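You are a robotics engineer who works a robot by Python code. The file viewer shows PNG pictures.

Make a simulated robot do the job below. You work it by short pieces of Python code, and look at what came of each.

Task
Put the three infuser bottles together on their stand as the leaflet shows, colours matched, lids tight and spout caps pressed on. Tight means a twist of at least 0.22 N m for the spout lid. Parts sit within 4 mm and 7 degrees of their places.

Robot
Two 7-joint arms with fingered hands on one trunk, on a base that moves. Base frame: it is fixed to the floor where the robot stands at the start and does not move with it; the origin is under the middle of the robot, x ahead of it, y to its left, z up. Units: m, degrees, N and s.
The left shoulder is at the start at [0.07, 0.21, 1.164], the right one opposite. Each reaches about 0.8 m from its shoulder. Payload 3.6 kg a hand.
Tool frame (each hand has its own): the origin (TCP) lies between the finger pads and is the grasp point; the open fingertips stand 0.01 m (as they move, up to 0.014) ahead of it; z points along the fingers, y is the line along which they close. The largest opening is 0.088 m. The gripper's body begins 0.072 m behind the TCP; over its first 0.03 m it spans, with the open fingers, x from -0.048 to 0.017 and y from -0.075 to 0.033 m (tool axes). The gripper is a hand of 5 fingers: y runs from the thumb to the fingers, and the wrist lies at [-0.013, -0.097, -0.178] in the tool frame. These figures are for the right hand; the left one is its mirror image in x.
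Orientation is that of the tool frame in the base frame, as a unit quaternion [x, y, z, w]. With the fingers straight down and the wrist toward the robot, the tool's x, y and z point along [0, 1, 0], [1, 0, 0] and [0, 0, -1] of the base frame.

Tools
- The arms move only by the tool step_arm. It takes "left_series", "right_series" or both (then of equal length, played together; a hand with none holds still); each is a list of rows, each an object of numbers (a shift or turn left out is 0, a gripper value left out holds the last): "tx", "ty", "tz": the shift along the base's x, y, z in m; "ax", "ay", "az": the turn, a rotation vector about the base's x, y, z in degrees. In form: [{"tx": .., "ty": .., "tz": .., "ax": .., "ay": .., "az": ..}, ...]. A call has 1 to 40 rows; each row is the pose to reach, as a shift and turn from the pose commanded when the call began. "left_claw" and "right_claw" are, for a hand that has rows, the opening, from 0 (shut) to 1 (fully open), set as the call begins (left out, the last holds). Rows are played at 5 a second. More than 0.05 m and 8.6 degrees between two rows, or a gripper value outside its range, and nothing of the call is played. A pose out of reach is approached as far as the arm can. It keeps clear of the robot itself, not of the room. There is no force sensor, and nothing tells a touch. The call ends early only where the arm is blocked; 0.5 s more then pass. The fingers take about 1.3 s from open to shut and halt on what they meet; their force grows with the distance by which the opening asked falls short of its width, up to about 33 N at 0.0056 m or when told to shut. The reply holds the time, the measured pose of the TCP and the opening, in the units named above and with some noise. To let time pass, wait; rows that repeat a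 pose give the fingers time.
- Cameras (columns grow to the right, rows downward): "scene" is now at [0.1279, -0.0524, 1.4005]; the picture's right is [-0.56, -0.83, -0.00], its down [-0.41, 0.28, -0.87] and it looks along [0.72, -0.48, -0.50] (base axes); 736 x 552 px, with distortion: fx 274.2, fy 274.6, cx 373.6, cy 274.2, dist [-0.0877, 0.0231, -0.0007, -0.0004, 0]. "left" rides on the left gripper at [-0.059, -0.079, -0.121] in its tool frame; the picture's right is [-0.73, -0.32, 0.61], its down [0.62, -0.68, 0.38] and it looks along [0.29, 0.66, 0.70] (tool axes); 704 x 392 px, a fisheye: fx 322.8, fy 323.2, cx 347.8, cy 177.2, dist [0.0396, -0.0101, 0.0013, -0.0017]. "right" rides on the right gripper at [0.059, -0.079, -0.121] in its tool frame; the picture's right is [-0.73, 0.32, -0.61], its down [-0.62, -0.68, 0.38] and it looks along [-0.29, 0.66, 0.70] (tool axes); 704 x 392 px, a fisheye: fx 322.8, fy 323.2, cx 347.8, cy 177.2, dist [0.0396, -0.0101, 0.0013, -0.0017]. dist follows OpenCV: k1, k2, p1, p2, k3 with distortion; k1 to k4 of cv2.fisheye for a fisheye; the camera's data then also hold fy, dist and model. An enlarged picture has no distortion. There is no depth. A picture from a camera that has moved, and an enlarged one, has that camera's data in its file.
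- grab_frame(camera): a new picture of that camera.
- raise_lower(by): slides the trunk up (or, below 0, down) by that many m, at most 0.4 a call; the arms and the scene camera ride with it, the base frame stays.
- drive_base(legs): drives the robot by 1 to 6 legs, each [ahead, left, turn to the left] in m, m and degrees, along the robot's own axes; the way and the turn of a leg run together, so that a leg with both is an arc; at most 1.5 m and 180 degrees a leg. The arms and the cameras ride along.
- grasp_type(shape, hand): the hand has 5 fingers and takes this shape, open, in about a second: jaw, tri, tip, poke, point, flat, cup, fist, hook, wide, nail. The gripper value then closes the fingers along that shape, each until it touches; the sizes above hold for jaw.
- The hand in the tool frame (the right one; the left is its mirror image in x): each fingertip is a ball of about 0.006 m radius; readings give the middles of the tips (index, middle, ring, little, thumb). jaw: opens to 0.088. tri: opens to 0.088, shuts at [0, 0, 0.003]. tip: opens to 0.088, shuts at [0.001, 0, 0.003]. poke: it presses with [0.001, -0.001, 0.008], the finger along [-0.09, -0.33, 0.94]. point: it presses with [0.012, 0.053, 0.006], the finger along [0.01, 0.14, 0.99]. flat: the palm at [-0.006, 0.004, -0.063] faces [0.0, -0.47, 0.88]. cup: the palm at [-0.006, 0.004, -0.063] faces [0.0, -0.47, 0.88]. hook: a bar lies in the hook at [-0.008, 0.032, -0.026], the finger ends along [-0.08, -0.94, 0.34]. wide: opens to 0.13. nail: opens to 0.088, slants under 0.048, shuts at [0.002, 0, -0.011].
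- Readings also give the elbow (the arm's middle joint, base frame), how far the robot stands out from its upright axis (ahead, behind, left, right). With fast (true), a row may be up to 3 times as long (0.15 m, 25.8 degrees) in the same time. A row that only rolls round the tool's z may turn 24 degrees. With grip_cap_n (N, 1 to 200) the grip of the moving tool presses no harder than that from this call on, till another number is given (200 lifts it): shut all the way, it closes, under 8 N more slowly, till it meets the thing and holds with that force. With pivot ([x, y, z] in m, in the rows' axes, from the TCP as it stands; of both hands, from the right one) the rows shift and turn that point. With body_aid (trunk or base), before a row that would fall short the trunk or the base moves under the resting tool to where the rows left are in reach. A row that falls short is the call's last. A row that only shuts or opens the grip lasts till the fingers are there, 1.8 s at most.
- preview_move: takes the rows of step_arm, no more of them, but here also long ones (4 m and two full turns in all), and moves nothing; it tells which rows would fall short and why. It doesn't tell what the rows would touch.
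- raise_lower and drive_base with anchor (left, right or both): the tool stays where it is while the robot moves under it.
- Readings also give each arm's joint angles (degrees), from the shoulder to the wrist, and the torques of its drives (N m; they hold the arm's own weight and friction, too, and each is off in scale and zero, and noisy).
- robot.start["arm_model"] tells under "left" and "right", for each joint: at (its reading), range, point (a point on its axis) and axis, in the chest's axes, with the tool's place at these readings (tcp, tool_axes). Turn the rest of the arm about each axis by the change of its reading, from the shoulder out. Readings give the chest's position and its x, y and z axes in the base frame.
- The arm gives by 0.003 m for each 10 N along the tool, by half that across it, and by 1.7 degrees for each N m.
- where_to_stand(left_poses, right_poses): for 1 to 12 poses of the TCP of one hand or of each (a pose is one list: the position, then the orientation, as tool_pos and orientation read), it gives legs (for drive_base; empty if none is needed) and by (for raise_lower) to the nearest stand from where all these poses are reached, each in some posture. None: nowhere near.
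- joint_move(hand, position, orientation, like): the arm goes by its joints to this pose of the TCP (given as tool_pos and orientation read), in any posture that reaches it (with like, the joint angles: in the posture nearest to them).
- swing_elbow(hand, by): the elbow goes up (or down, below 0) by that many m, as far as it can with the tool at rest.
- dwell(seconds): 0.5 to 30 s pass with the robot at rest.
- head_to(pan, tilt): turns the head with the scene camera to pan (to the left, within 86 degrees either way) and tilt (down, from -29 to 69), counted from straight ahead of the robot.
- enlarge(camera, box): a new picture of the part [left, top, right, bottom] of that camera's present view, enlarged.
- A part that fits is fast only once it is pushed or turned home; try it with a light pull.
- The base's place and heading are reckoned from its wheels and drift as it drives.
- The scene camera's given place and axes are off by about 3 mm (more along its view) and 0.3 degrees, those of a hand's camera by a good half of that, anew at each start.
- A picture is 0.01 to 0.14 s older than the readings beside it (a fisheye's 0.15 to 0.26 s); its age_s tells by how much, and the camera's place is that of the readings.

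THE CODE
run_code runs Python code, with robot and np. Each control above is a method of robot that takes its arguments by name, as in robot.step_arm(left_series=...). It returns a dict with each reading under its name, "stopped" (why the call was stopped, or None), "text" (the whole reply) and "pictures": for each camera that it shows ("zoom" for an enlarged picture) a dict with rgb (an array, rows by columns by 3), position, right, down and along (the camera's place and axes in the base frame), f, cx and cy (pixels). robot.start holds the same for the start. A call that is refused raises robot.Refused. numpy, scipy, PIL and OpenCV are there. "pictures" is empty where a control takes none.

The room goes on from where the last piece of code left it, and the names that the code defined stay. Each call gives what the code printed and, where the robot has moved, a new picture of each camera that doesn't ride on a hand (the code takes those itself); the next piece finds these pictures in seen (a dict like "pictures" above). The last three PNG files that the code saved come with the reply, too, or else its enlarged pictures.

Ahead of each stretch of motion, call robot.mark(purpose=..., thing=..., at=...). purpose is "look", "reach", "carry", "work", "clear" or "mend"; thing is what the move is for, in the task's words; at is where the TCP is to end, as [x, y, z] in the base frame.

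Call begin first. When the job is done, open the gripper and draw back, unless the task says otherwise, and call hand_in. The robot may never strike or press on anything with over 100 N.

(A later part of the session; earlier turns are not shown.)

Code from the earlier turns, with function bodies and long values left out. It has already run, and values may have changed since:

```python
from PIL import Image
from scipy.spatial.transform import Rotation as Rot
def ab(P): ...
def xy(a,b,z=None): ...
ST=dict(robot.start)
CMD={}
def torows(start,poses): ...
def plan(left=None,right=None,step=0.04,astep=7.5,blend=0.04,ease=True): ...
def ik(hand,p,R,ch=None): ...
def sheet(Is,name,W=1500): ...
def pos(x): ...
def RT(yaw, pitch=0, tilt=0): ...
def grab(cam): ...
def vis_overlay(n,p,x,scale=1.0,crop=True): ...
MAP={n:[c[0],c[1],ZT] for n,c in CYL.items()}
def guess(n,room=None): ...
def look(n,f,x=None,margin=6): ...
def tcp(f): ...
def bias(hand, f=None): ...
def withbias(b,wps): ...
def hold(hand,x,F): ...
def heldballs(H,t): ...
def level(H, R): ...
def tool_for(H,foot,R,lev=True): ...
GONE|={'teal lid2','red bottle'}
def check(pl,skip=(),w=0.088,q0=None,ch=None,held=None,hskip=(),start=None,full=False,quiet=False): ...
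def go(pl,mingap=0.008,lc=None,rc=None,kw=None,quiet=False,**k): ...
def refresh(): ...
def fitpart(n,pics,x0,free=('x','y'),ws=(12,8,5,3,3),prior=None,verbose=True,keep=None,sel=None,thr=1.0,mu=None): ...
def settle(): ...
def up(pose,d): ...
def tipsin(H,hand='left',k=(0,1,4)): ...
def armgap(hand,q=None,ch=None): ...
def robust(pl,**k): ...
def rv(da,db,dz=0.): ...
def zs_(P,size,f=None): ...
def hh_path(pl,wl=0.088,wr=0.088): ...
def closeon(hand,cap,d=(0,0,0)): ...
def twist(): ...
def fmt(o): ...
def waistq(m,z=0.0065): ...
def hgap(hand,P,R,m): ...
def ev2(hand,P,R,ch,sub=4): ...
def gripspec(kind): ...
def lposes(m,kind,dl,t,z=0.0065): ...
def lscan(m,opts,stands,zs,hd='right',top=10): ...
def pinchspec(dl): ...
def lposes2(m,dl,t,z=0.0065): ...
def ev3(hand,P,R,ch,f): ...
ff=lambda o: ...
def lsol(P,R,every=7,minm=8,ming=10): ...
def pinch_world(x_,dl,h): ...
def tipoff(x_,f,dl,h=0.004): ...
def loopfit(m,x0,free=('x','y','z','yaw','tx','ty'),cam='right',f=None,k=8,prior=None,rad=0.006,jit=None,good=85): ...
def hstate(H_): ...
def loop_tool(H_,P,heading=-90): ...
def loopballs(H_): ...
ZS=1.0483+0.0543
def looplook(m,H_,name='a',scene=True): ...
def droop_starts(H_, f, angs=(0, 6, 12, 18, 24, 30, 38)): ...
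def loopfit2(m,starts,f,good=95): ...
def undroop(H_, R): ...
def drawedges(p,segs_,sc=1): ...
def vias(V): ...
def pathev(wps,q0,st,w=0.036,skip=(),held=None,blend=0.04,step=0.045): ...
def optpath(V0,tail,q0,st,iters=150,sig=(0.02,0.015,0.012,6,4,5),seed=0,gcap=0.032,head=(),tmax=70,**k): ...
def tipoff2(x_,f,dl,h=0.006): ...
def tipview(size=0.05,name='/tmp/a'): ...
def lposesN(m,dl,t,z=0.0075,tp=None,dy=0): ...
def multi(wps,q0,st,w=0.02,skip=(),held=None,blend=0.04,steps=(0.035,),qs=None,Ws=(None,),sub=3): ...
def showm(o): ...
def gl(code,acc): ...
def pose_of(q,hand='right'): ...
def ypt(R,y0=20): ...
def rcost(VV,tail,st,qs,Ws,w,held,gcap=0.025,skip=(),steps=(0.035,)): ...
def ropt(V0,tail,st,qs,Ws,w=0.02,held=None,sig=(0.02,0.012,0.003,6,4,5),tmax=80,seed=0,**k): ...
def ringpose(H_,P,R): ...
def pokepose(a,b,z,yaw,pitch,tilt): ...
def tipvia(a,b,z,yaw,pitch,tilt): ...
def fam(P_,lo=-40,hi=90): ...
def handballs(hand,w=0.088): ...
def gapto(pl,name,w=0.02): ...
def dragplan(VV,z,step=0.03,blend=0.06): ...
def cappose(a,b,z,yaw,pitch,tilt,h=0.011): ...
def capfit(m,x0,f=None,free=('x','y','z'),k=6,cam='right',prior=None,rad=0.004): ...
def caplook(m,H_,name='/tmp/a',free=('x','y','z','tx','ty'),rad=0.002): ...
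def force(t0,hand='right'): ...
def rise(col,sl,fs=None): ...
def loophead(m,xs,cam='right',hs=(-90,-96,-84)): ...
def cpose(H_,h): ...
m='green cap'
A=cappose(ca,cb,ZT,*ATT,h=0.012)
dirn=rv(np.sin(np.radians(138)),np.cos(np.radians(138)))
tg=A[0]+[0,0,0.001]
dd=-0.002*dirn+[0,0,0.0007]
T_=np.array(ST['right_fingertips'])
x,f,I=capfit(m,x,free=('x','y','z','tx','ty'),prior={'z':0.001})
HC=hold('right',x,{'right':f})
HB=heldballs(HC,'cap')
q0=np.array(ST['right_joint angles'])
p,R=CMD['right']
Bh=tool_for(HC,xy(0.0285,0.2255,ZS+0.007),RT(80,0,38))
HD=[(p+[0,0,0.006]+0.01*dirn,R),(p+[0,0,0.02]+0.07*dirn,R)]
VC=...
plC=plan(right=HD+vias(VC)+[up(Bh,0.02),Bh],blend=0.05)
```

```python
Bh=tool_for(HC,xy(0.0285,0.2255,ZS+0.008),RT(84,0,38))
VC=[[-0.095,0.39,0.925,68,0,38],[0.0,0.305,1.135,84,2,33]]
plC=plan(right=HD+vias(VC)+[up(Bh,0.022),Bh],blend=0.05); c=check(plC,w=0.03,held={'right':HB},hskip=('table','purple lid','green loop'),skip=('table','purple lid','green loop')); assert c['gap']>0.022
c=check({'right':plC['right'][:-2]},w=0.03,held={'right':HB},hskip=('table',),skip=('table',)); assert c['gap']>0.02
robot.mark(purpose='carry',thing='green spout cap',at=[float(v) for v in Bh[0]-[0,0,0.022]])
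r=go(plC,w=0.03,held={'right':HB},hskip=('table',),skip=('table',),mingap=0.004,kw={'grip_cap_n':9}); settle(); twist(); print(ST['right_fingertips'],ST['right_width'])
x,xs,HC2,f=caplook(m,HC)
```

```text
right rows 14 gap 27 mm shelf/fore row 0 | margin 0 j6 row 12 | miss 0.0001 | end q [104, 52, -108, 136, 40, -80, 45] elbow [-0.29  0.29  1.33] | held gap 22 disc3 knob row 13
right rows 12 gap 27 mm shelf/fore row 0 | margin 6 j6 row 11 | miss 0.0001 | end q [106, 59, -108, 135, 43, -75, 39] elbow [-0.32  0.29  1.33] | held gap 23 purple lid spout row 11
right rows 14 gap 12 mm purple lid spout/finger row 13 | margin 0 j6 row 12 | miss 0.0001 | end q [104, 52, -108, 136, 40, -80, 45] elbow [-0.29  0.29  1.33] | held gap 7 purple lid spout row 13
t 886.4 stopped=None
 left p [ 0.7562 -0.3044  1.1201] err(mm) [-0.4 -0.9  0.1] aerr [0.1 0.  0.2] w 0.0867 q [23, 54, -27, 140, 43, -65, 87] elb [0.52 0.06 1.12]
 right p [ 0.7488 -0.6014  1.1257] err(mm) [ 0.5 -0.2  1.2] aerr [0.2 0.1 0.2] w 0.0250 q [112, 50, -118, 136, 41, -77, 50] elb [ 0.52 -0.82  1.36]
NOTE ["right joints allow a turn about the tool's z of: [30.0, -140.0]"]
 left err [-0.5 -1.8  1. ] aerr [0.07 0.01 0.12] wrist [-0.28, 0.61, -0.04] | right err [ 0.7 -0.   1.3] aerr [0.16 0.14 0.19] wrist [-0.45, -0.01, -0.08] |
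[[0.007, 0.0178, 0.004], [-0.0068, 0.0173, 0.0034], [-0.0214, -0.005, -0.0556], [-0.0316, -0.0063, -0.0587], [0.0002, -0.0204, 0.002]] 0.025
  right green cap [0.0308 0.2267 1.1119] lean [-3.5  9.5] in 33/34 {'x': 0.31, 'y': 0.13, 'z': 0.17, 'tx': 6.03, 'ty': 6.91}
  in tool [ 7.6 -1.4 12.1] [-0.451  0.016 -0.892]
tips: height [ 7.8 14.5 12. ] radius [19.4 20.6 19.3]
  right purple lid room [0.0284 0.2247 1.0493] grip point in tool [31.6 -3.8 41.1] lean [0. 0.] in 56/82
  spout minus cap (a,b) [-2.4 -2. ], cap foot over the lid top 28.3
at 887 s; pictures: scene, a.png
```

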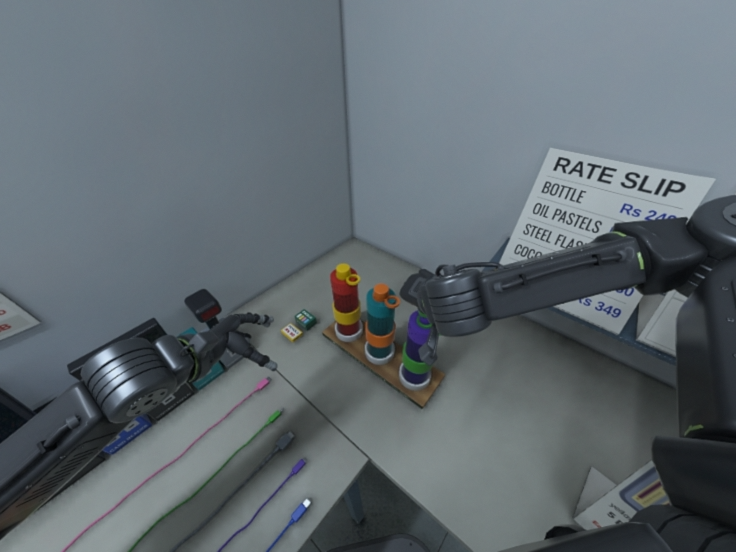

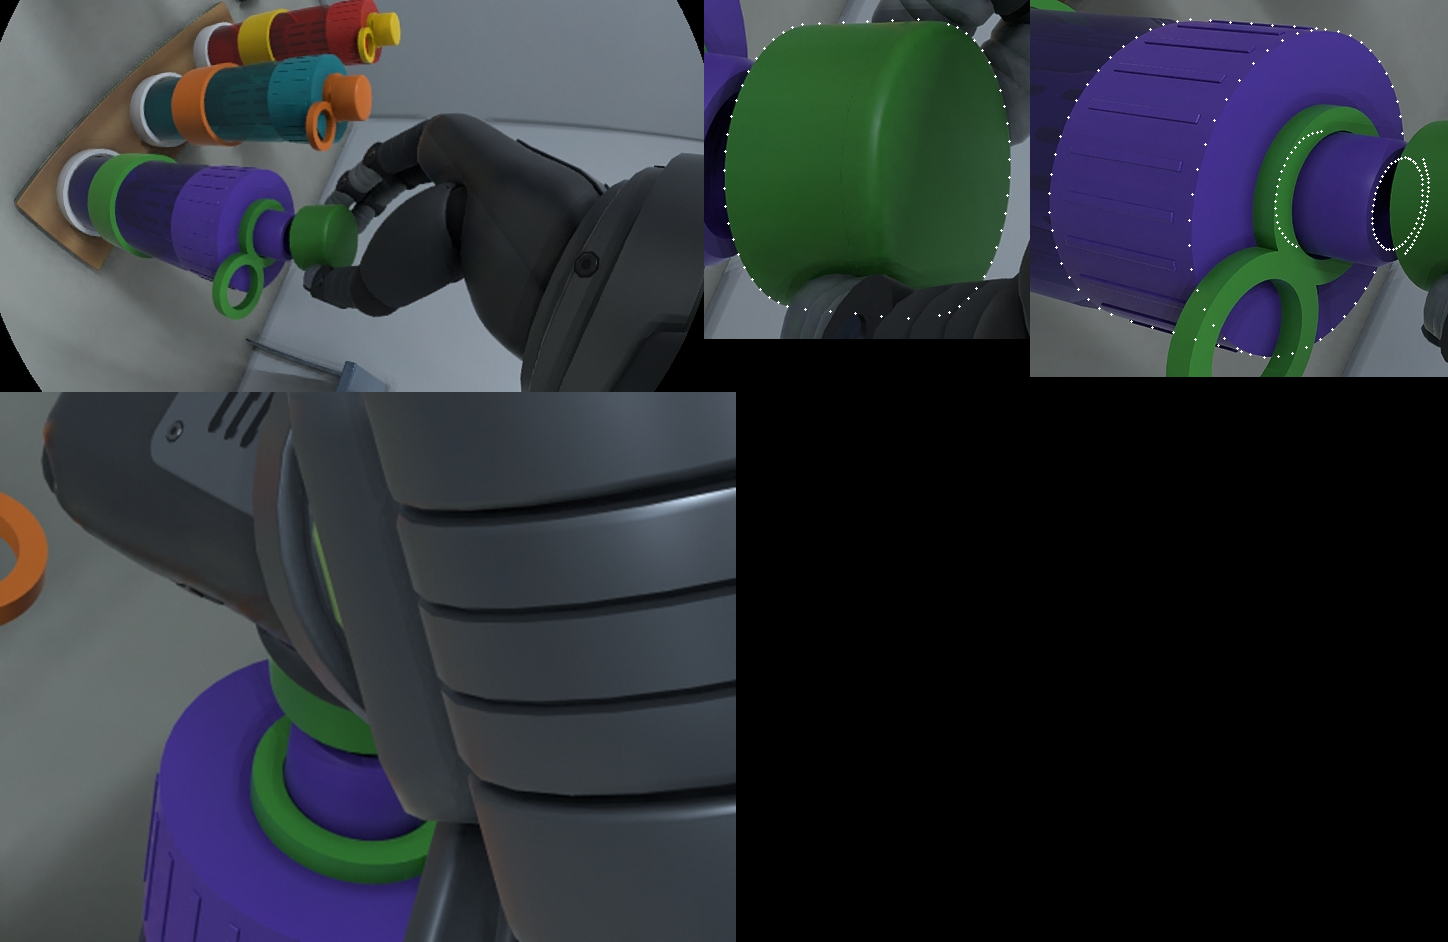

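```python
SK=('purple lid','disc3','green loop','purple basket','purple bottle')
b=bias('right',f); p,R=tcp(f); foot=pos(x); dd=(pos(xs)-pos(x))*[1,1,0]
Rl=level(HC2,R); ZLc=xs['z']+0.0343; print(np.round(ypt(Rl,80),1))
Rh=Rot.from_rotvec(0.5*(Rl*R.inv()).as_rotvec())*R
w1=[ringpose(HC2,foot+dd*0.5+[0,0,-0.001],Rh),cpose(HC2,0.0255),cpose(HC2,0.0235),cpose(HC2,0.0235),cpose(HC2,0.0235)]
r=go({'right':withbias(b,w1)},w=0.03,skip=SK); twist(); TQ0=np.array(ST['right_joint torques']); print(TQ0,ST['right_fingertips'])
x,xs,HC3,f=caplook(m,HC2)
```

```text
[83.7  1.  26.8]
right rows 5 gap 48 mm purple lid spout/fold row 2 | margin 7 j6 row 0 | miss 0.0000 | end q [112, 55, -116, 135, 46, -67, 49] elbow [-0.31  0.29  1.35]
t 888.2 stopped=None
 left p [ 0.7562 -0.3053  1.121 ] err(mm) [-0.4 -1.8  1. ] aerr [0.1 0.  0.2] w 0.0867 q [23, 54, -27, 140, 43, -65, 87] elb [0.52 0.06 1.12]
 right p [ 0.7459 -0.6034  1.1205] err(mm) [-0.1 -0.3  0.8] aerr [-0.3  0.2  0.2] w 0.0250 q [111, 55, -116, 135, 46, -68, 48] elb [ 0.5  -0.84  1.35]
NOTE ["right joints allow a turn about the tool's z of: [50.0, -140.0]"]
 left err [-0.4 -1.8  1. ] aerr [0.1  0.04 0.2 ] wrist [-0.3, 0.68, -0.01] | right err [-0.1 -0.3  0.8] aerr [-0.3   0.16  0.2 ] wrist [-0.41, 0.05, -0.06] |
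[ 9.89 -1.87  4.81 -0.12 -0.41  0.05 -0.06] [[0.007, 0.0178, 0.004], [-0.0068, 0.0173, 0.0034], [-0.0214, -0.005, -0.0556], [-0.0316, -0.0063, -0.0587], [0.0002, -0.0204, 0.002]]
  right green cap [0.0295 0.2244 1.1049] lean [-0.2  0.9] in 41/43 {'x': 0.2, 'y': 0.09, 'z': 0.13, 'tx': 4.55, 'ty': 4.07}
  in tool [ 7.6 -1.4 12.2] [-0.441  0.018 -0.897]
tips: height [ 7.9 14.6 12.1] radius [19.3 20.5 19.4]
  right purple lid room [0.0292 0.2249 1.0481] grip point in tool [21.6 -2.  40.7] lean [0. 0.] in 37/61
  spout minus cap (a,b) [-0.3  0.4], cap foot over the lid top 22.4
at 888 s; pictures: scene, a.png
```

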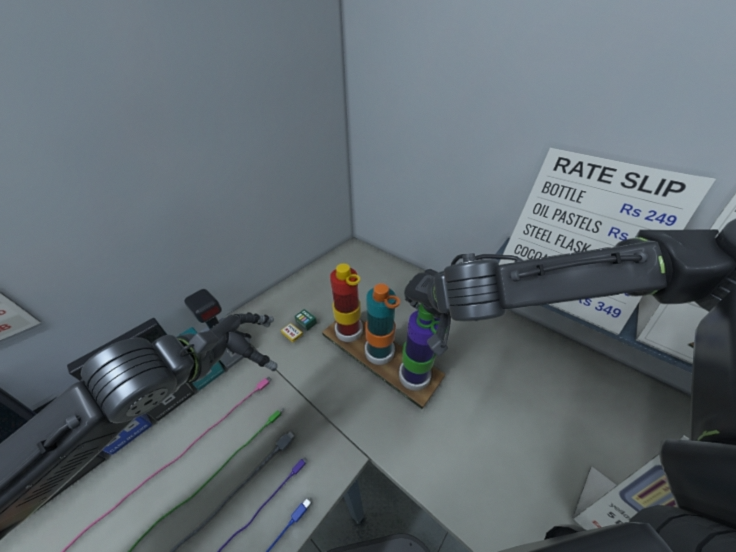

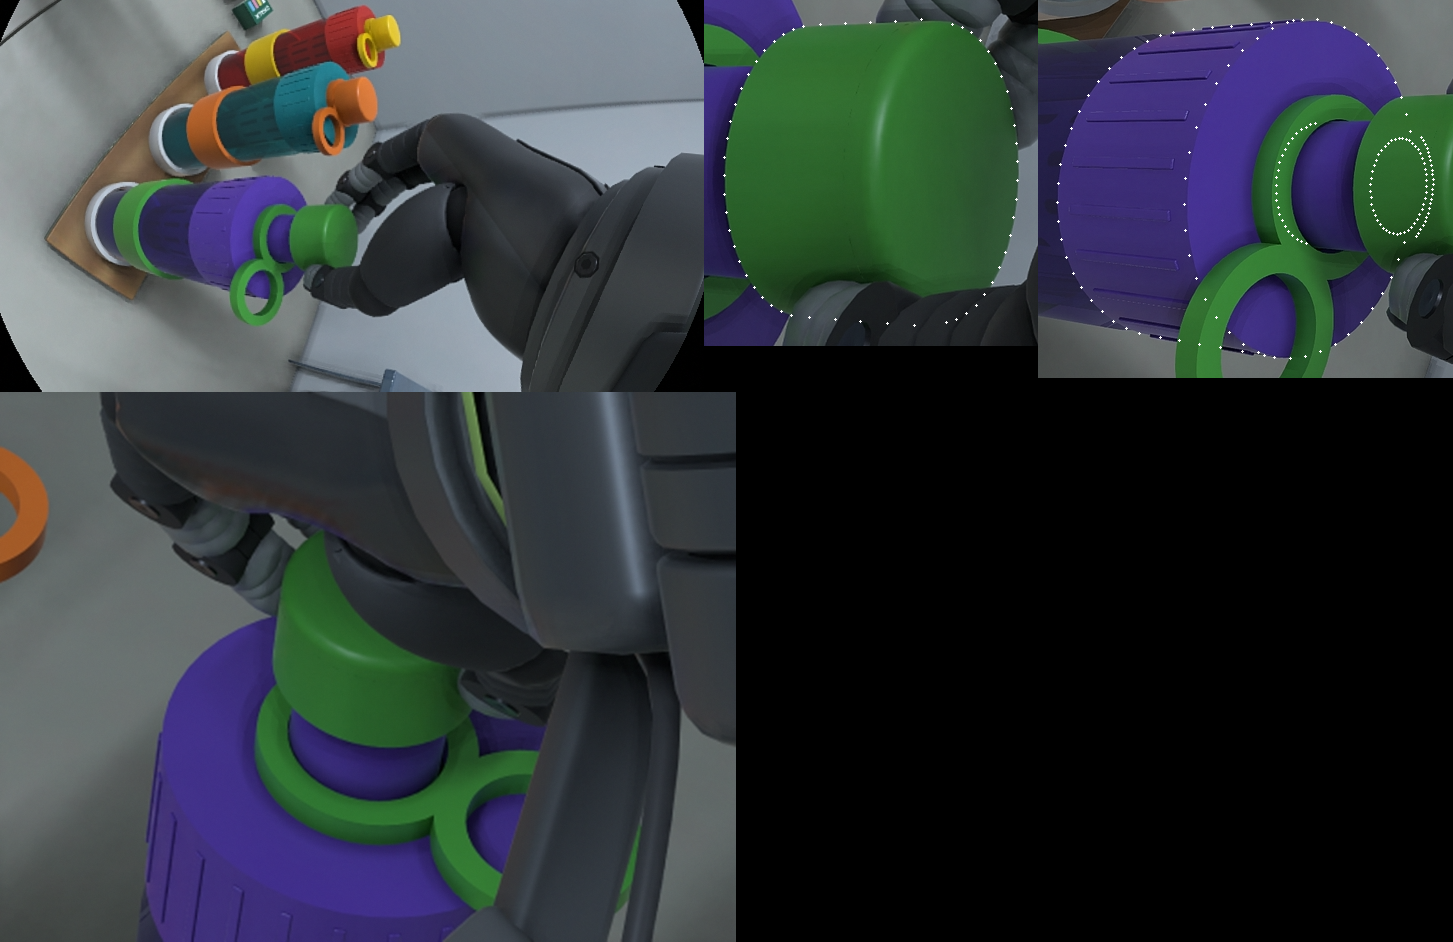

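```python
dd=(pos(xs)-pos(x))*[0.8,0.8,0]; p,R=CMD['right']
r=go({'right':[(p+dd+[0,0,-z_],R) for z_ in(0.0012,0.004,0.007)]},w=0.03,skip=SK); twist(); F_=force(TQ0)
if abs(F_[2])<3:
    p,R=CMD['right']
    r=go({'right':[(p+[0,0,-z_],R) for z_ in(0.003,0.006,0.009,0.009,0.009)]},w=0.03,skip=SK); twist(); F_=force(TQ0)
x,xs,HC4,f=caplook(m,HC3); xl_,h1,Il=loophead('green loop',xs)
```

```text
right rows 3 gap 41 mm purple lid spout/fold row 2 | margin 9 j4 row 0 | miss 0.0000 | end q [110, 56, -116, 135, 44, -67, 49] elbow [-0.31  0.29  1.35]
t 889.3 stopped=None
 left p [ 0.7562 -0.3054  1.121 ] err(mm) [-0.4 -1.9  1. ] aerr [0.1 0.  0.2] w 0.0867 q [23, 54, -27, 140, 43, -65, 87] elb [0.52 0.06 1.12]
 right p [ 0.747  -0.6049  1.1125] err(mm) [ 1.  -1.4 -0.2] aerr [-0.3  0.2  0.2] w 0.0250 q [110, 55, -116, 135, 44, -68, 49] elb [ 0.5  -0.84  1.35]
NOTE ["right joints allow a turn about the tool's z of: [50.0, -140.0]"]
 left err [-0.4 -1.9  1. ] aerr [0.1  0.04 0.2 ] wrist [-0.33, 0.64, -0.04] | right err [ 1.  -1.4 -0.2] aerr [-0.3   0.16  0.2 ] wrist [-0.44, 0.13, -0.11] |
  hand pushes with (a,b,z) [ 0.5  0.1 -0.4] N; only down: -0.0 N; dt [-0.33  0.98 -0.04  0.11 -0.03  0.08 -0.05]
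right rows 5 gap 32 mm purple lid spout/fold row 2 | margin 9 j4 row 0 | miss 0.0000 | end q [109, 55, -117, 135, 42, -67, 50] elbow [-0.31  0.29  1.34]
t 890.3 stopped=None
 left p [ 0.7562 -0.3054  1.121 ] err(mm) [-0.4 -1.9  1. ] aerr [0.1 0.  0.2] w 0.0867 q [23, 54, -27, 140, 43, -65, 87] elb [0.52 0.06 1.12]
 right p [ 0.7459 -0.6019  1.1022] err(mm) [-0.1  1.6 -1.5] aerr [-0.3  0.1  0.1] w 0.0247 q [109, 55, -116, 134, 42, -68, 50] elb [ 0.5  -0.84  1.34]
NOTE ["right joints allow a turn about the tool's z of: [20.0, -140.0]"]
 left err [-0.4 -1.9  1. ] aerr [0.1  0.04 0.2 ] wrist [-0.26, 0.64, -0.01] | right err [-0.1  1.6 -1.5] aerr [-0.29  0.12  0.05] wrist [-0.44, 0.1, -0.03] |
  hand pushes with (a,b,z) [ 0.5  0.1 -0.4] N; only down: -0.1 N; dt [-0.28  0.22  0.06 -0.02 -0.03  0.05  0.03]
  right green cap [0.0291 0.2256 1.0881] lean [0.6 0. ] in 36/38 {'x': 0.16, 'y': 0.08, 'z': 0.11, 'tx': 3.75, 'ty': 4.49}
  in tool [ 7.7 -1.5 12. ] [-0.46   0.026 -0.887]
tips: height [ 7.9 15.1 11.9] radius [19.4 20.9 19.3]
  right purple lid room [0.0295 0.2253 1.0478] grip point in tool [15.  -1.5 25.5] lean [0. 0.] in 30/54
  spout minus cap (a,b) [ 0.3 -0.3], cap foot over the lid top 6.0
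  right green loop [0.0293 0.2257 1.0817] heading -88.4 (spout to eye -87.7) in 78/81
at 890 s; pictures: scene, a.png
```

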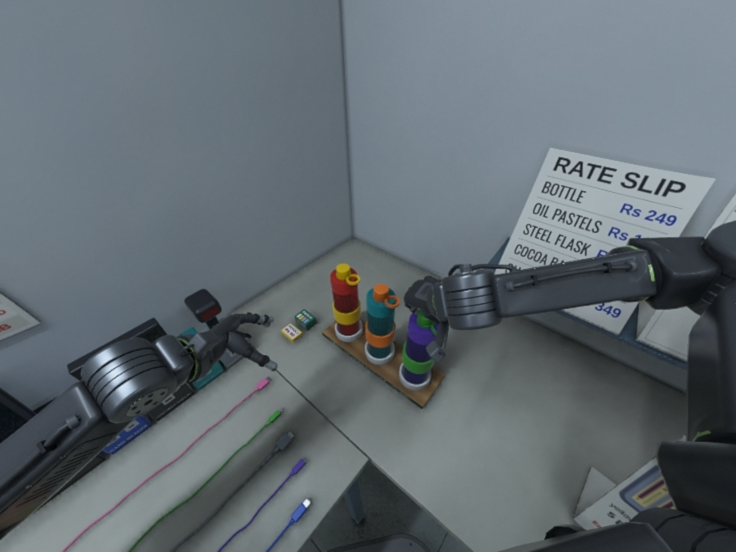

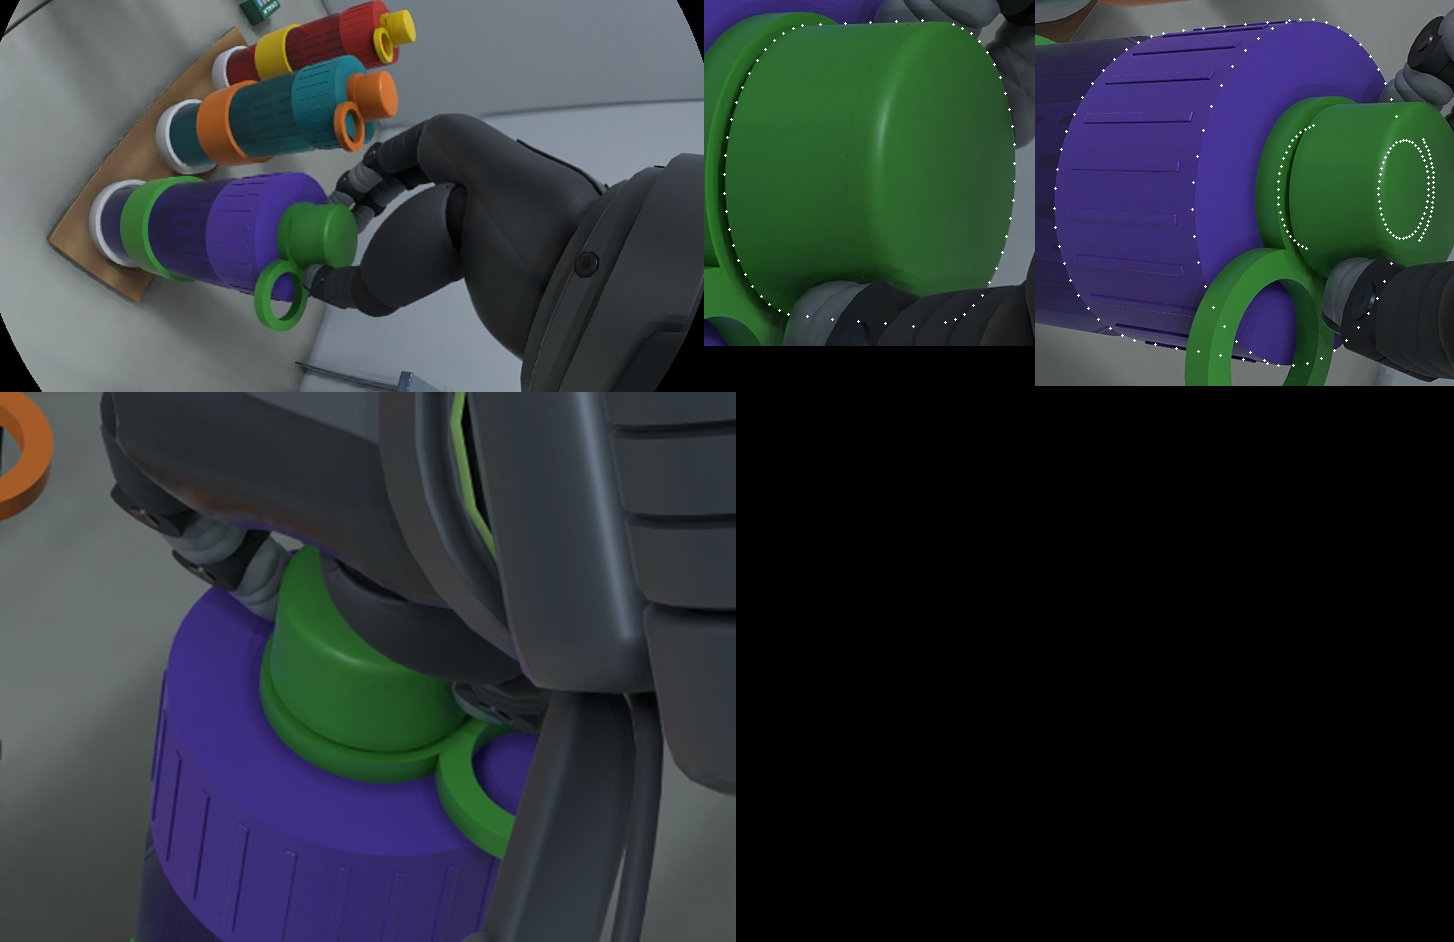

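```python
x,xs,HC4,f=caplook(m,HC4); print(ST['right_fingertips'],ST['right_width'],ST['right_joint angles']); print(np.round(ypt(CMD['right'][1],80),1))
```

```text
right green cap [0.0292 0.2257 1.088 ] lean [ 0.6 -0. ] in 37/38 {'x': 0.16, 'y': 0.08, 'z': 0.11, 'tx': 3.75, 'ty': 4.69}
  in tool [ 7.7 -1.4 12.2] [-0.461  0.025 -0.887]
tips: height [ 8.  15.2 12. ] radius [19.3 20.8 19.4]
  right purple lid room [0.0295 0.2253 1.0478] grip point in tool [15.  -1.5 25.5] lean [0. 0.] in 30/54
  spout minus cap (a,b) [ 0.3 -0.4], cap foot over the lid top 5.9
[[0.007, 0.0178, 0.004], [-0.0071, 0.0177, 0.0033], [-0.0213, -0.0041, -0.0549], [-0.031, -0.0054, -0.0593], [0.0002, -0.0204, 0.002]] 0.0247 [108.8, 55.0, -116.5, 134.5, 42.4, -67.5, 49.7]
[83.4  1.1 26.9]
at 890 s; pictures: a.png
```

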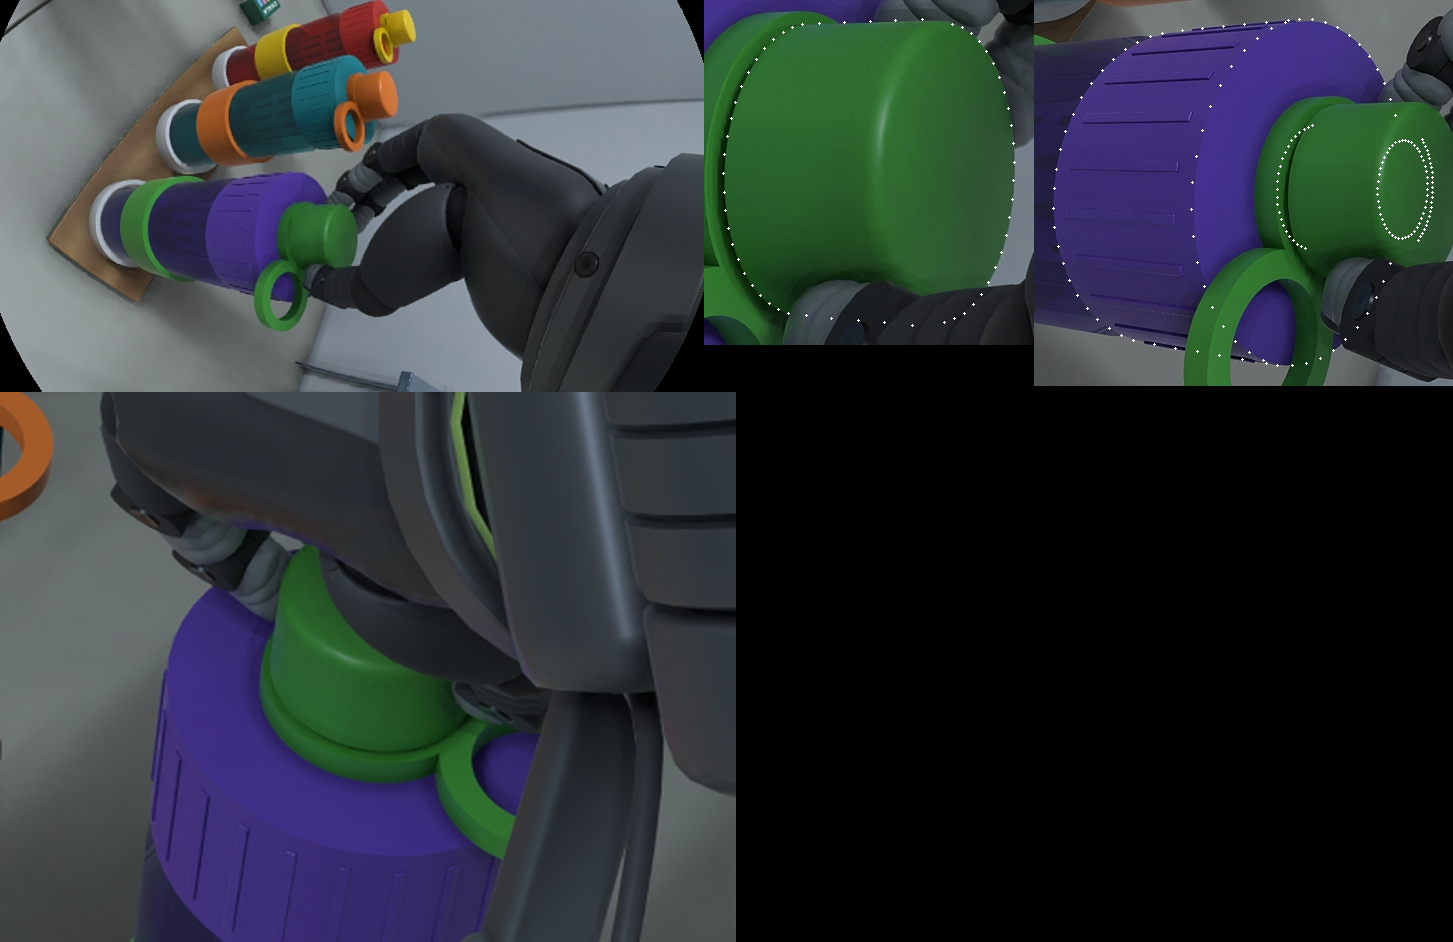

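```python
force(TQ0)
p,R=CMD['right']; zN=p[2]+0.001; zt=R.apply([0,0,1.]); hz=np.r_[zt[:2]/np.linalg.norm(zt[:2]),0]; sh=0.0014*hz+rv(-0.0006,-0.0002); PN=np.r_[p[:2],zN]
ps=[(p+sh*z_/0.012+[0,0,-z_],R) for z_ in(0.001,0.0035,0.0065,0.0095,0.012,0.012)]
check({'right':ps},w=0.03,skip=SK)
robot.mark(purpose='work',thing='green spout cap',at=[float(v) for v in p-[0,0,0.003]])
r=go({'right':ps},w=0.03,skip=SK,kw={'grip_cap_n':25}); twist(); F_=force(TQ0); print(ST['right_fingertips'],ST['right_width'])
x,xs,HC5,f=caplook(m,HC4); xl_,h1,Il=loophead('green loop',xs)
```

```text
hand pushes with (a,b,z) [ 0.5  0.1 -0.4] N; only down: -0.1 N; dt [-0.28  0.22  0.06 -0.02 -0.03  0.05  0.03]
right rows 6 gap 20 mm purple lid spout/fold row 4 | margin 9 j4 row 0 | miss 0.0000 | end q [107, 55, -117, 134, 40, -67, 51] elbow [-0.31  0.29  1.34]
right rows 6 gap 20 mm purple lid spout/fold row 4 | margin 9 j4 row 0 | miss 0.0000 | end q [107, 55, -117, 134, 40, -67, 51] elbow [-0.31  0.29  1.34]
t 891.7 stopped=None
 left p [ 0.7553 -0.3039  1.1213] err(mm) [-1.3 -0.4  1.3] aerr [ 0.  -0.1  0.1] w 0.0867 q [23, 54, -27, 140, 43, -65, 86] elb [0.52 0.06 1.12]
 right p [ 0.7457 -0.6027  1.0997] err(mm) [-0.4  2.2  8. ] aerr [ 0.1 -0.5 -0.1] w 0.0210 q [108, 55, -116, 134, 41, -67, 50] elb [ 0.5  -0.84  1.34]
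NOTE ["right joints allow a turn about the tool's z of: [20.0, -140.0]"]
 left err [-1.3 -0.4  1.3] aerr [ 0.03 -0.1   0.08] wrist [-0.24, 0.57, -0.04] | right err [-0.4  2.2  8. ] aerr [ 0.06 -0.52 -0.14] wrist [1.84, 0.26, -0.01] |
  hand pushes with (a,b,z) [ -0.5  -0.9 -18.5] N; only down: 19.5 N; dt [-8.4   0.45 -6.53  1.46  2.25  0.21  0.05]
[[0.0079, 0.0182, 0.0026], [-0.0072, 0.0159, 0.0028], [-0.021, -0.0032, -0.0549], [-0.031, -0.0054, -0.0593], [-0.0017, -0.0193, 0.002]] 0.021
  right green cap [0.0291 0.2256 1.0876] lean [-2.7  0.5] in 31/39 {'x': 0.23, 'y': 0.11, 'z': 0.14, 'tx': 4.89, 'ty': 5.08}
  in tool [ 6.5 -0.7 10. ] [-0.429 -0.011 -0.903]
tips: height [ 5.9 12.2 11. ] radius [19.4 19.1 18.9]
  right purple lid room [0.0286 0.2246 1.0481] grip point in tool [13.9 -1.7 22.5] lean [0. 0.] in 29/56
  spout minus cap (a,b) [-0.6 -0.9], cap foot over the lid top 5.2
  right green loop [0.0284 0.2249 1.082 ] heading -87.9 (spout to eye -87.4) in 79/84
at 892 s; pictures: scene, a.png
```

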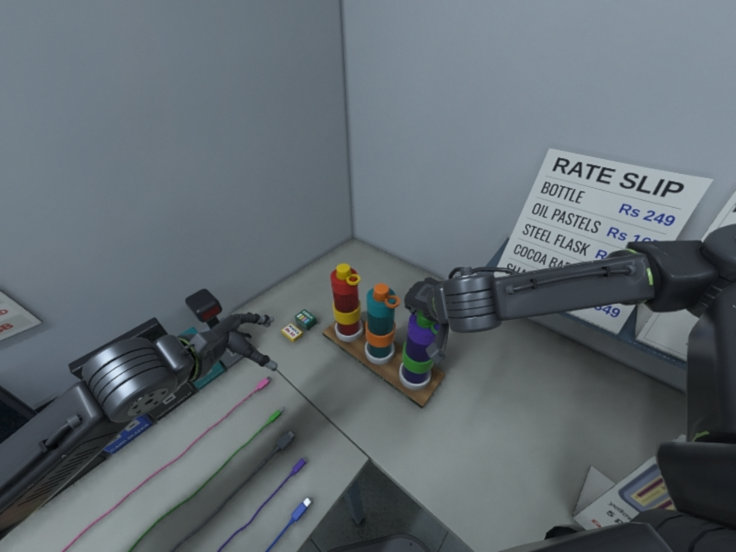

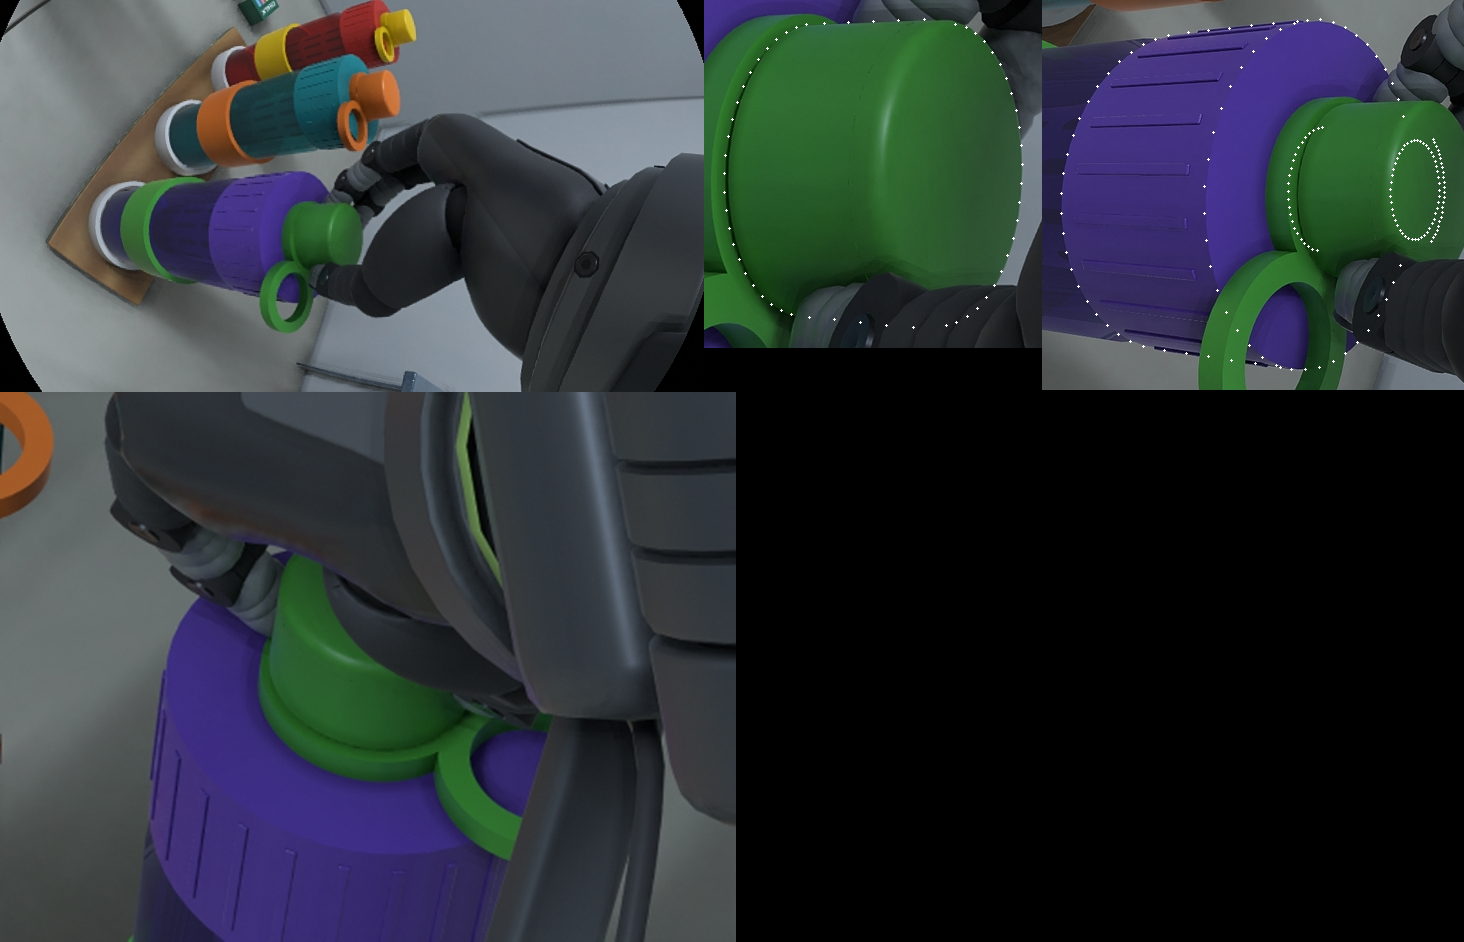

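```python
p,R=CMD['right']; zN=1.1028
ps=[(p+[0,0,-0.002],R),(p+[0,0,-0.002],R)]+[(np.r_[PN[:2]+k*(p[:2]-PN[:2]),z_],R) for k,z_ in((0.55,p[2]+0.005),(0.1,zN),(0,zN+0.003),(0,zN+0.005),(0,zN+0.005))]
r=go({'right':ps},w=0.03,skip=SK); twist(); force(TQ0); print(ST['right_fingertips'])
x,xs,HC6,f=caplook(m,HC5); xl_,h1,Il=loophead('green loop',xs); Is_=rise('purple','green')
```

```text
right rows 7 gap 18 mm purple lid spout/fold row 0 | margin 10 j4 row 5 | miss 0.0000 | end q [109, 56, -116, 134, 43, -67, 49] elbow [-0.31  0.29  1.34]
t 893.3 stopped=None
 left p [ 0.7556 -0.3052  1.1218] err(mm) [-1.  -1.7  1.8] aerr [0.1 0.  0.1] w 0.0867 q [23, 54, -27, 140, 43, -65, 87] elb [0.53 0.06 1.12]
 right p [ 0.747  -0.6036  1.1073] err(mm) [ 1.  -0.1 -0.5] aerr [-0.2  0.3  0.1] w 0.0200 q [111, 55, -117, 135, 44, -67, 50] elb [ 0.5  -0.84  1.35]
NOTE ["right joints allow a turn about the tool's z of: [20.0, -140.0]"]
 left err [-1.  -1.7  1.8] aerr [0.07 0.01 0.12] wrist [-0.36, 0.7, -0.02] | right err [ 1.  -0.1 -0.5] aerr [-0.16  0.33  0.08] wrist [-0.51, 0.02, -0.16] |
  hand pushes with (a,b,z) [-0.5  0.1  1.9] N; only down: -1.6 N; dt [ 1.19  0.93  0.69 -0.57 -0.1  -0.03 -0.1 ]
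[[0.0078, 0.0188, 0.0046], [-0.0072, 0.0159, 0.0028], [-0.0218, -0.0027, -0.0552], [-0.031, -0.0054, -0.0593], [-0.0013, -0.0193, 0.0019]]
  right green cap [0.0284 0.2254 1.0959] lean [-1.5  0.2] in 38/45 {'x': 0.33, 'y': 0.13, 'z': 0.2, 'tx': 6.22, 'ty': 4.92}
  in tool [ 7.4 -1.  10.6] [-0.437 -0.008 -0.9  ]
tips: height [ 5.  13.2 11.7] radius [20.1 19.6 18.7]
  right purple lid room [0.0319 0.2283 1.0465] grip point in tool [16.2  2.4 33.5] lean [0. 0.] in 20/34
  spout minus cap (a,b) [3.5 2.9], cap foot over the lid top 15.1
  right green loop [0.0317 0.2295 1.0813] heading -98.3 (spout to eye -96.1) in 20/32
  purple lid free [ 0.3 -0.3 -2.2] z only -2.4 11 25
  green sleeve free [-0.2  0.1  0.3] z only 0.2 12 19
at 893 s; pictures: scene, a.png
```

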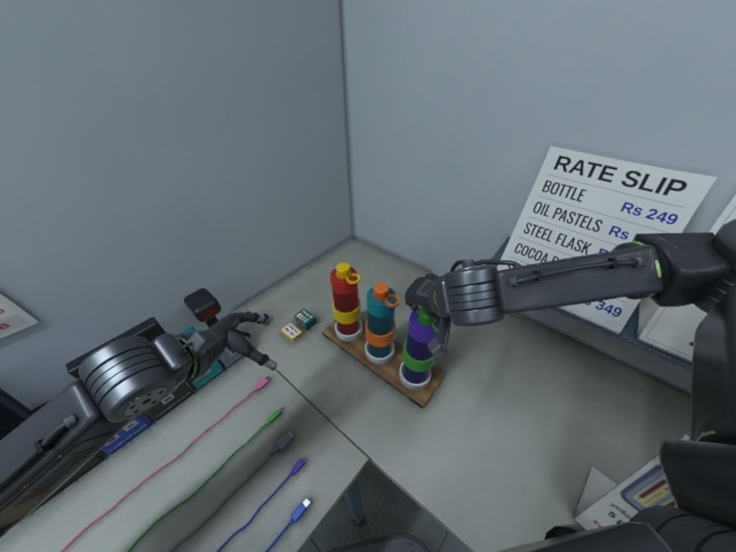

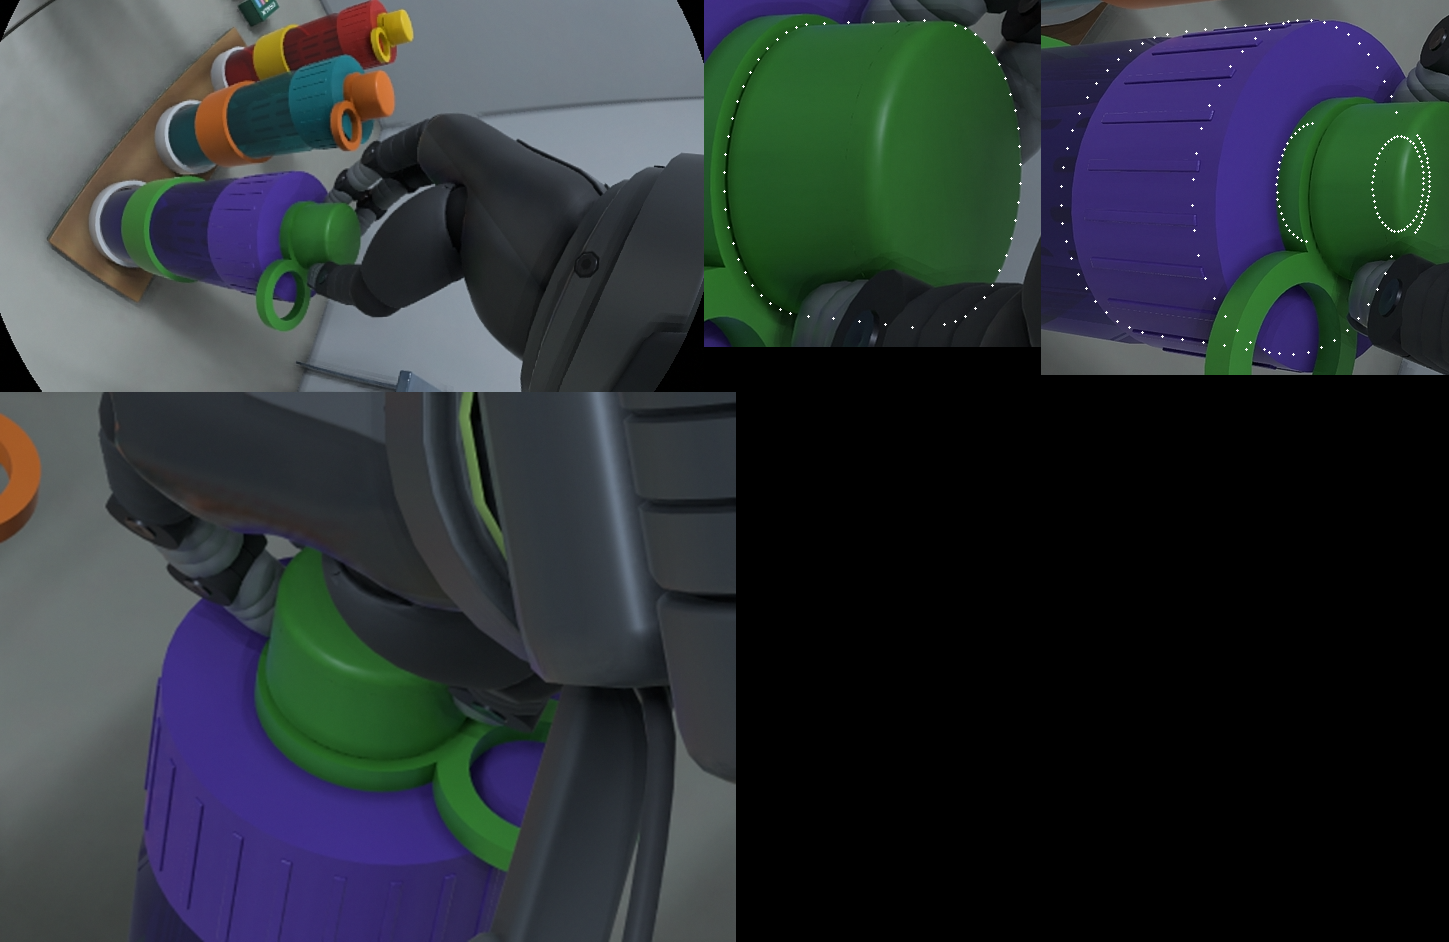

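```python
x0={**x,'z':x['z']-0.0403,'tx':0,'ty':0}
def lidat(n,x0,cam='right',free=('x','y','z')):
    f=grab(cam); g={k_:x0[k_] for k_ in('x','y','z','tx','ty')}; p_=look(n,f,g,margin=22); best=None; rng=np.random.default_rng(2)
    for i in range(5):
        s_={**g,'x':g['x']+(i>0)*rng.normal()*0.0007,'y':g['y']+(i>0)*rng.normal()*0.0007,'z':g['z']+(i>0)*rng.normal()*0.0007}
        x_=fitpart(n,[p_],s_,free,ws=(10,6,4,3),prior={'z':0.005,'tx':0.03,'ty':0.03},verbose=False)
        if best is None or x_['_in']>best['_in']: best=x_
    print(' ',cam,n,ab(pos(best)),'in %d/%d'%(best['_in'],best['_n'])); I=vis_overlay(n,p_,best); I.thumbnail((480,480)); return best,I
xs,I2=lidat('purple lid',x0)
x,f,I=capfit(m,{**xs,'z':xs['z']+0.0403},free=('x','y','z'),rad=0,k=2,prior={'z':0.0015}); print('foot over lid %.1f'%((x['z']-xs['z']-0.0343)*1000))
xl_,h1,Il=loophead('green loop',xs); xl2,h2,Il2=loophead('green loop',xs,'scene')
print(MAP['purple bottle'],MAP['purple lid'],MAP['green sleeve'])
sheet([I2,I,Il,Il2,zs_(xy(0.0287,0.2255,0.88),0.12)],'/tmp/a')
```

```text
right purple lid [0.0283 0.2252 1.0558] in 34/56
  right green cap [0.0274 0.2242 1.0968] lean [0. 0.] in 33/40 {'x': 0.15, 'y': 0.06, 'z': 0.12}
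foot over lid 6.8
  right green loop [0.0282 0.2255 1.0898] heading -88.7 (spout to eye -88.3) in 78/81
  scene green loop [0.0275 0.224  1.0895] heading -88.4 (spout to eye -90.6) in 35/40
[0.0298, 0.2257, np.float64(0.8681954685809729)] [0.0287, 0.2255, 1.0483] [0.0294, 0.2256, np.float64(0.9419954685809728)]
at 893 s; pictures: a.png
```

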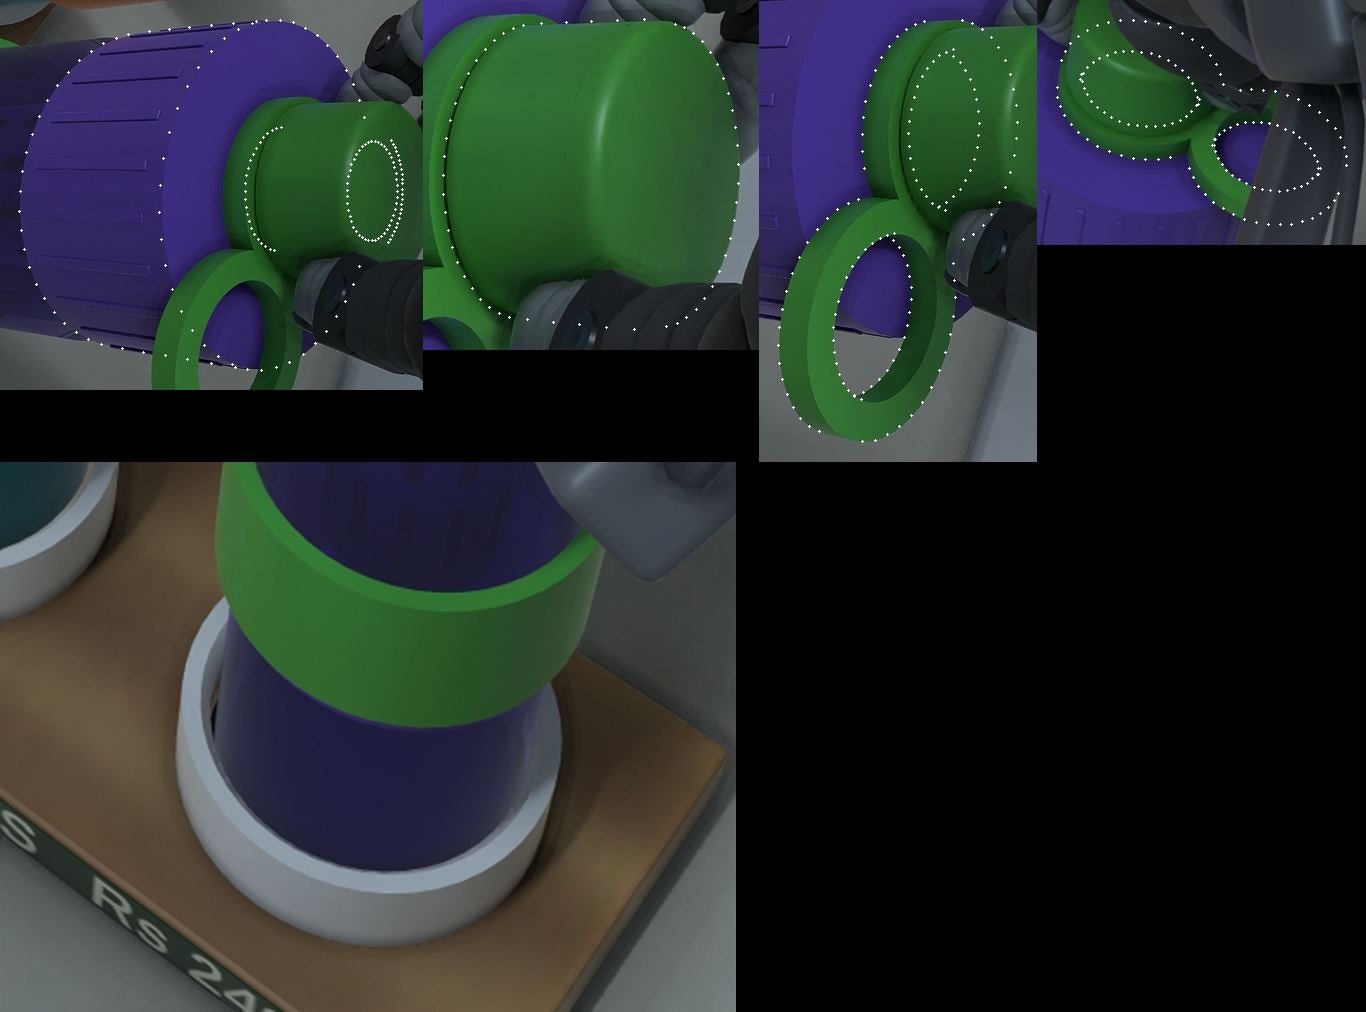

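```python
p,R=CMD['right']
r=go({'right':[(p+rv(0.0003,0.0001)*min(1,z_/0.005)+[0,0,-z_],R) for z_ in(0.002,0.005,0.0075,0.0088,0.0088)]},w=0.03,skip=SK); twist(); force(TQ0)
xs,I2=lidat('purple lid',{'tx':0,'ty':0,**guess('purple lid')})
x,f,I=capfit(m,{**xs,'z':xs['z']+0.0403},free=('x','y','z'),rad=0,k=2,prior={'z':0.0015}); print('foot over lid %.1f'%((x['z']-xs['z']-0.0343)*1000))
xl_,h1,Il=loophead('green loop',xs); xl2,h2,Il2=loophead('green loop',xs,'scene'); Is_=rise('purple','green')
sheet([I2,I,Il,Il2,zs_(xy(0.0287,0.2255,0.88),0.12)],'/tmp/a')
```

```text
right rows 5 gap 27 mm purple lid spout/fold row 3 | margin 10 j4 row 0 | miss 0.0000 | end q [109, 55, -118, 134, 42, -66, 50] elbow [-0.31  0.29  1.34]
t 894.9 stopped=None
 left p [ 0.7555 -0.3049  1.1215] err(mm) [-1.1 -1.4  1.5] aerr [0.1 0.  0.1] w 0.0867 q [23, 54, -27, 140, 43, -65, 87] elb [0.53 0.06 1.12]
 right p [ 0.7466 -0.6042  1.1002] err(mm) [ 0.3 -0.8  1.2] aerr [0.1 0.  0.1] w 0.0199 q [110, 55, -118, 135, 42, -67, 50] elb [ 0.5  -0.84  1.34]
NOTE ["right joints allow a turn about the tool's z of: [20.0, -140.0]"]
 left err [-1.1 -1.4  1.5] aerr [0.07 0.01 0.12] wrist [-0.33, 0.7, -0.06] | right err [ 0.3 -0.8  1.2] aerr [0.09 0.05 0.07] wrist [0.04, -0.07, -0.12] |
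  hand pushes with (a,b,z) [-0.4  0.8 -4.2] N; only down: 4.1 N; dt [-2.08  1.14 -1.43  0.03  0.45 -0.12 -0.06]
  right purple lid [0.029  0.2252 1.05  ] in 32/56
  right green cap [0.0281 0.2243 1.0909] lean [0. 0.] in 26/39 {'x': 0.14, 'y': 0.07, 'z': 0.12}
foot over lid 6.6
  right green loop [0.0288 0.2256 1.084 ] heading -86.9 (spout to eye -86.1) in 80/82
  scene green loop [0.0281 0.2245 1.0839] heading -86.7 (spout to eye -88.0) in 39/44
  purple lid free [ 0.1 -0.1  0.6] z only 0.5 22 44
  green sleeve free [-0.1  0.1  1.7] z only 1.7 47 47
at 895 s; pictures: scene, a.png
```

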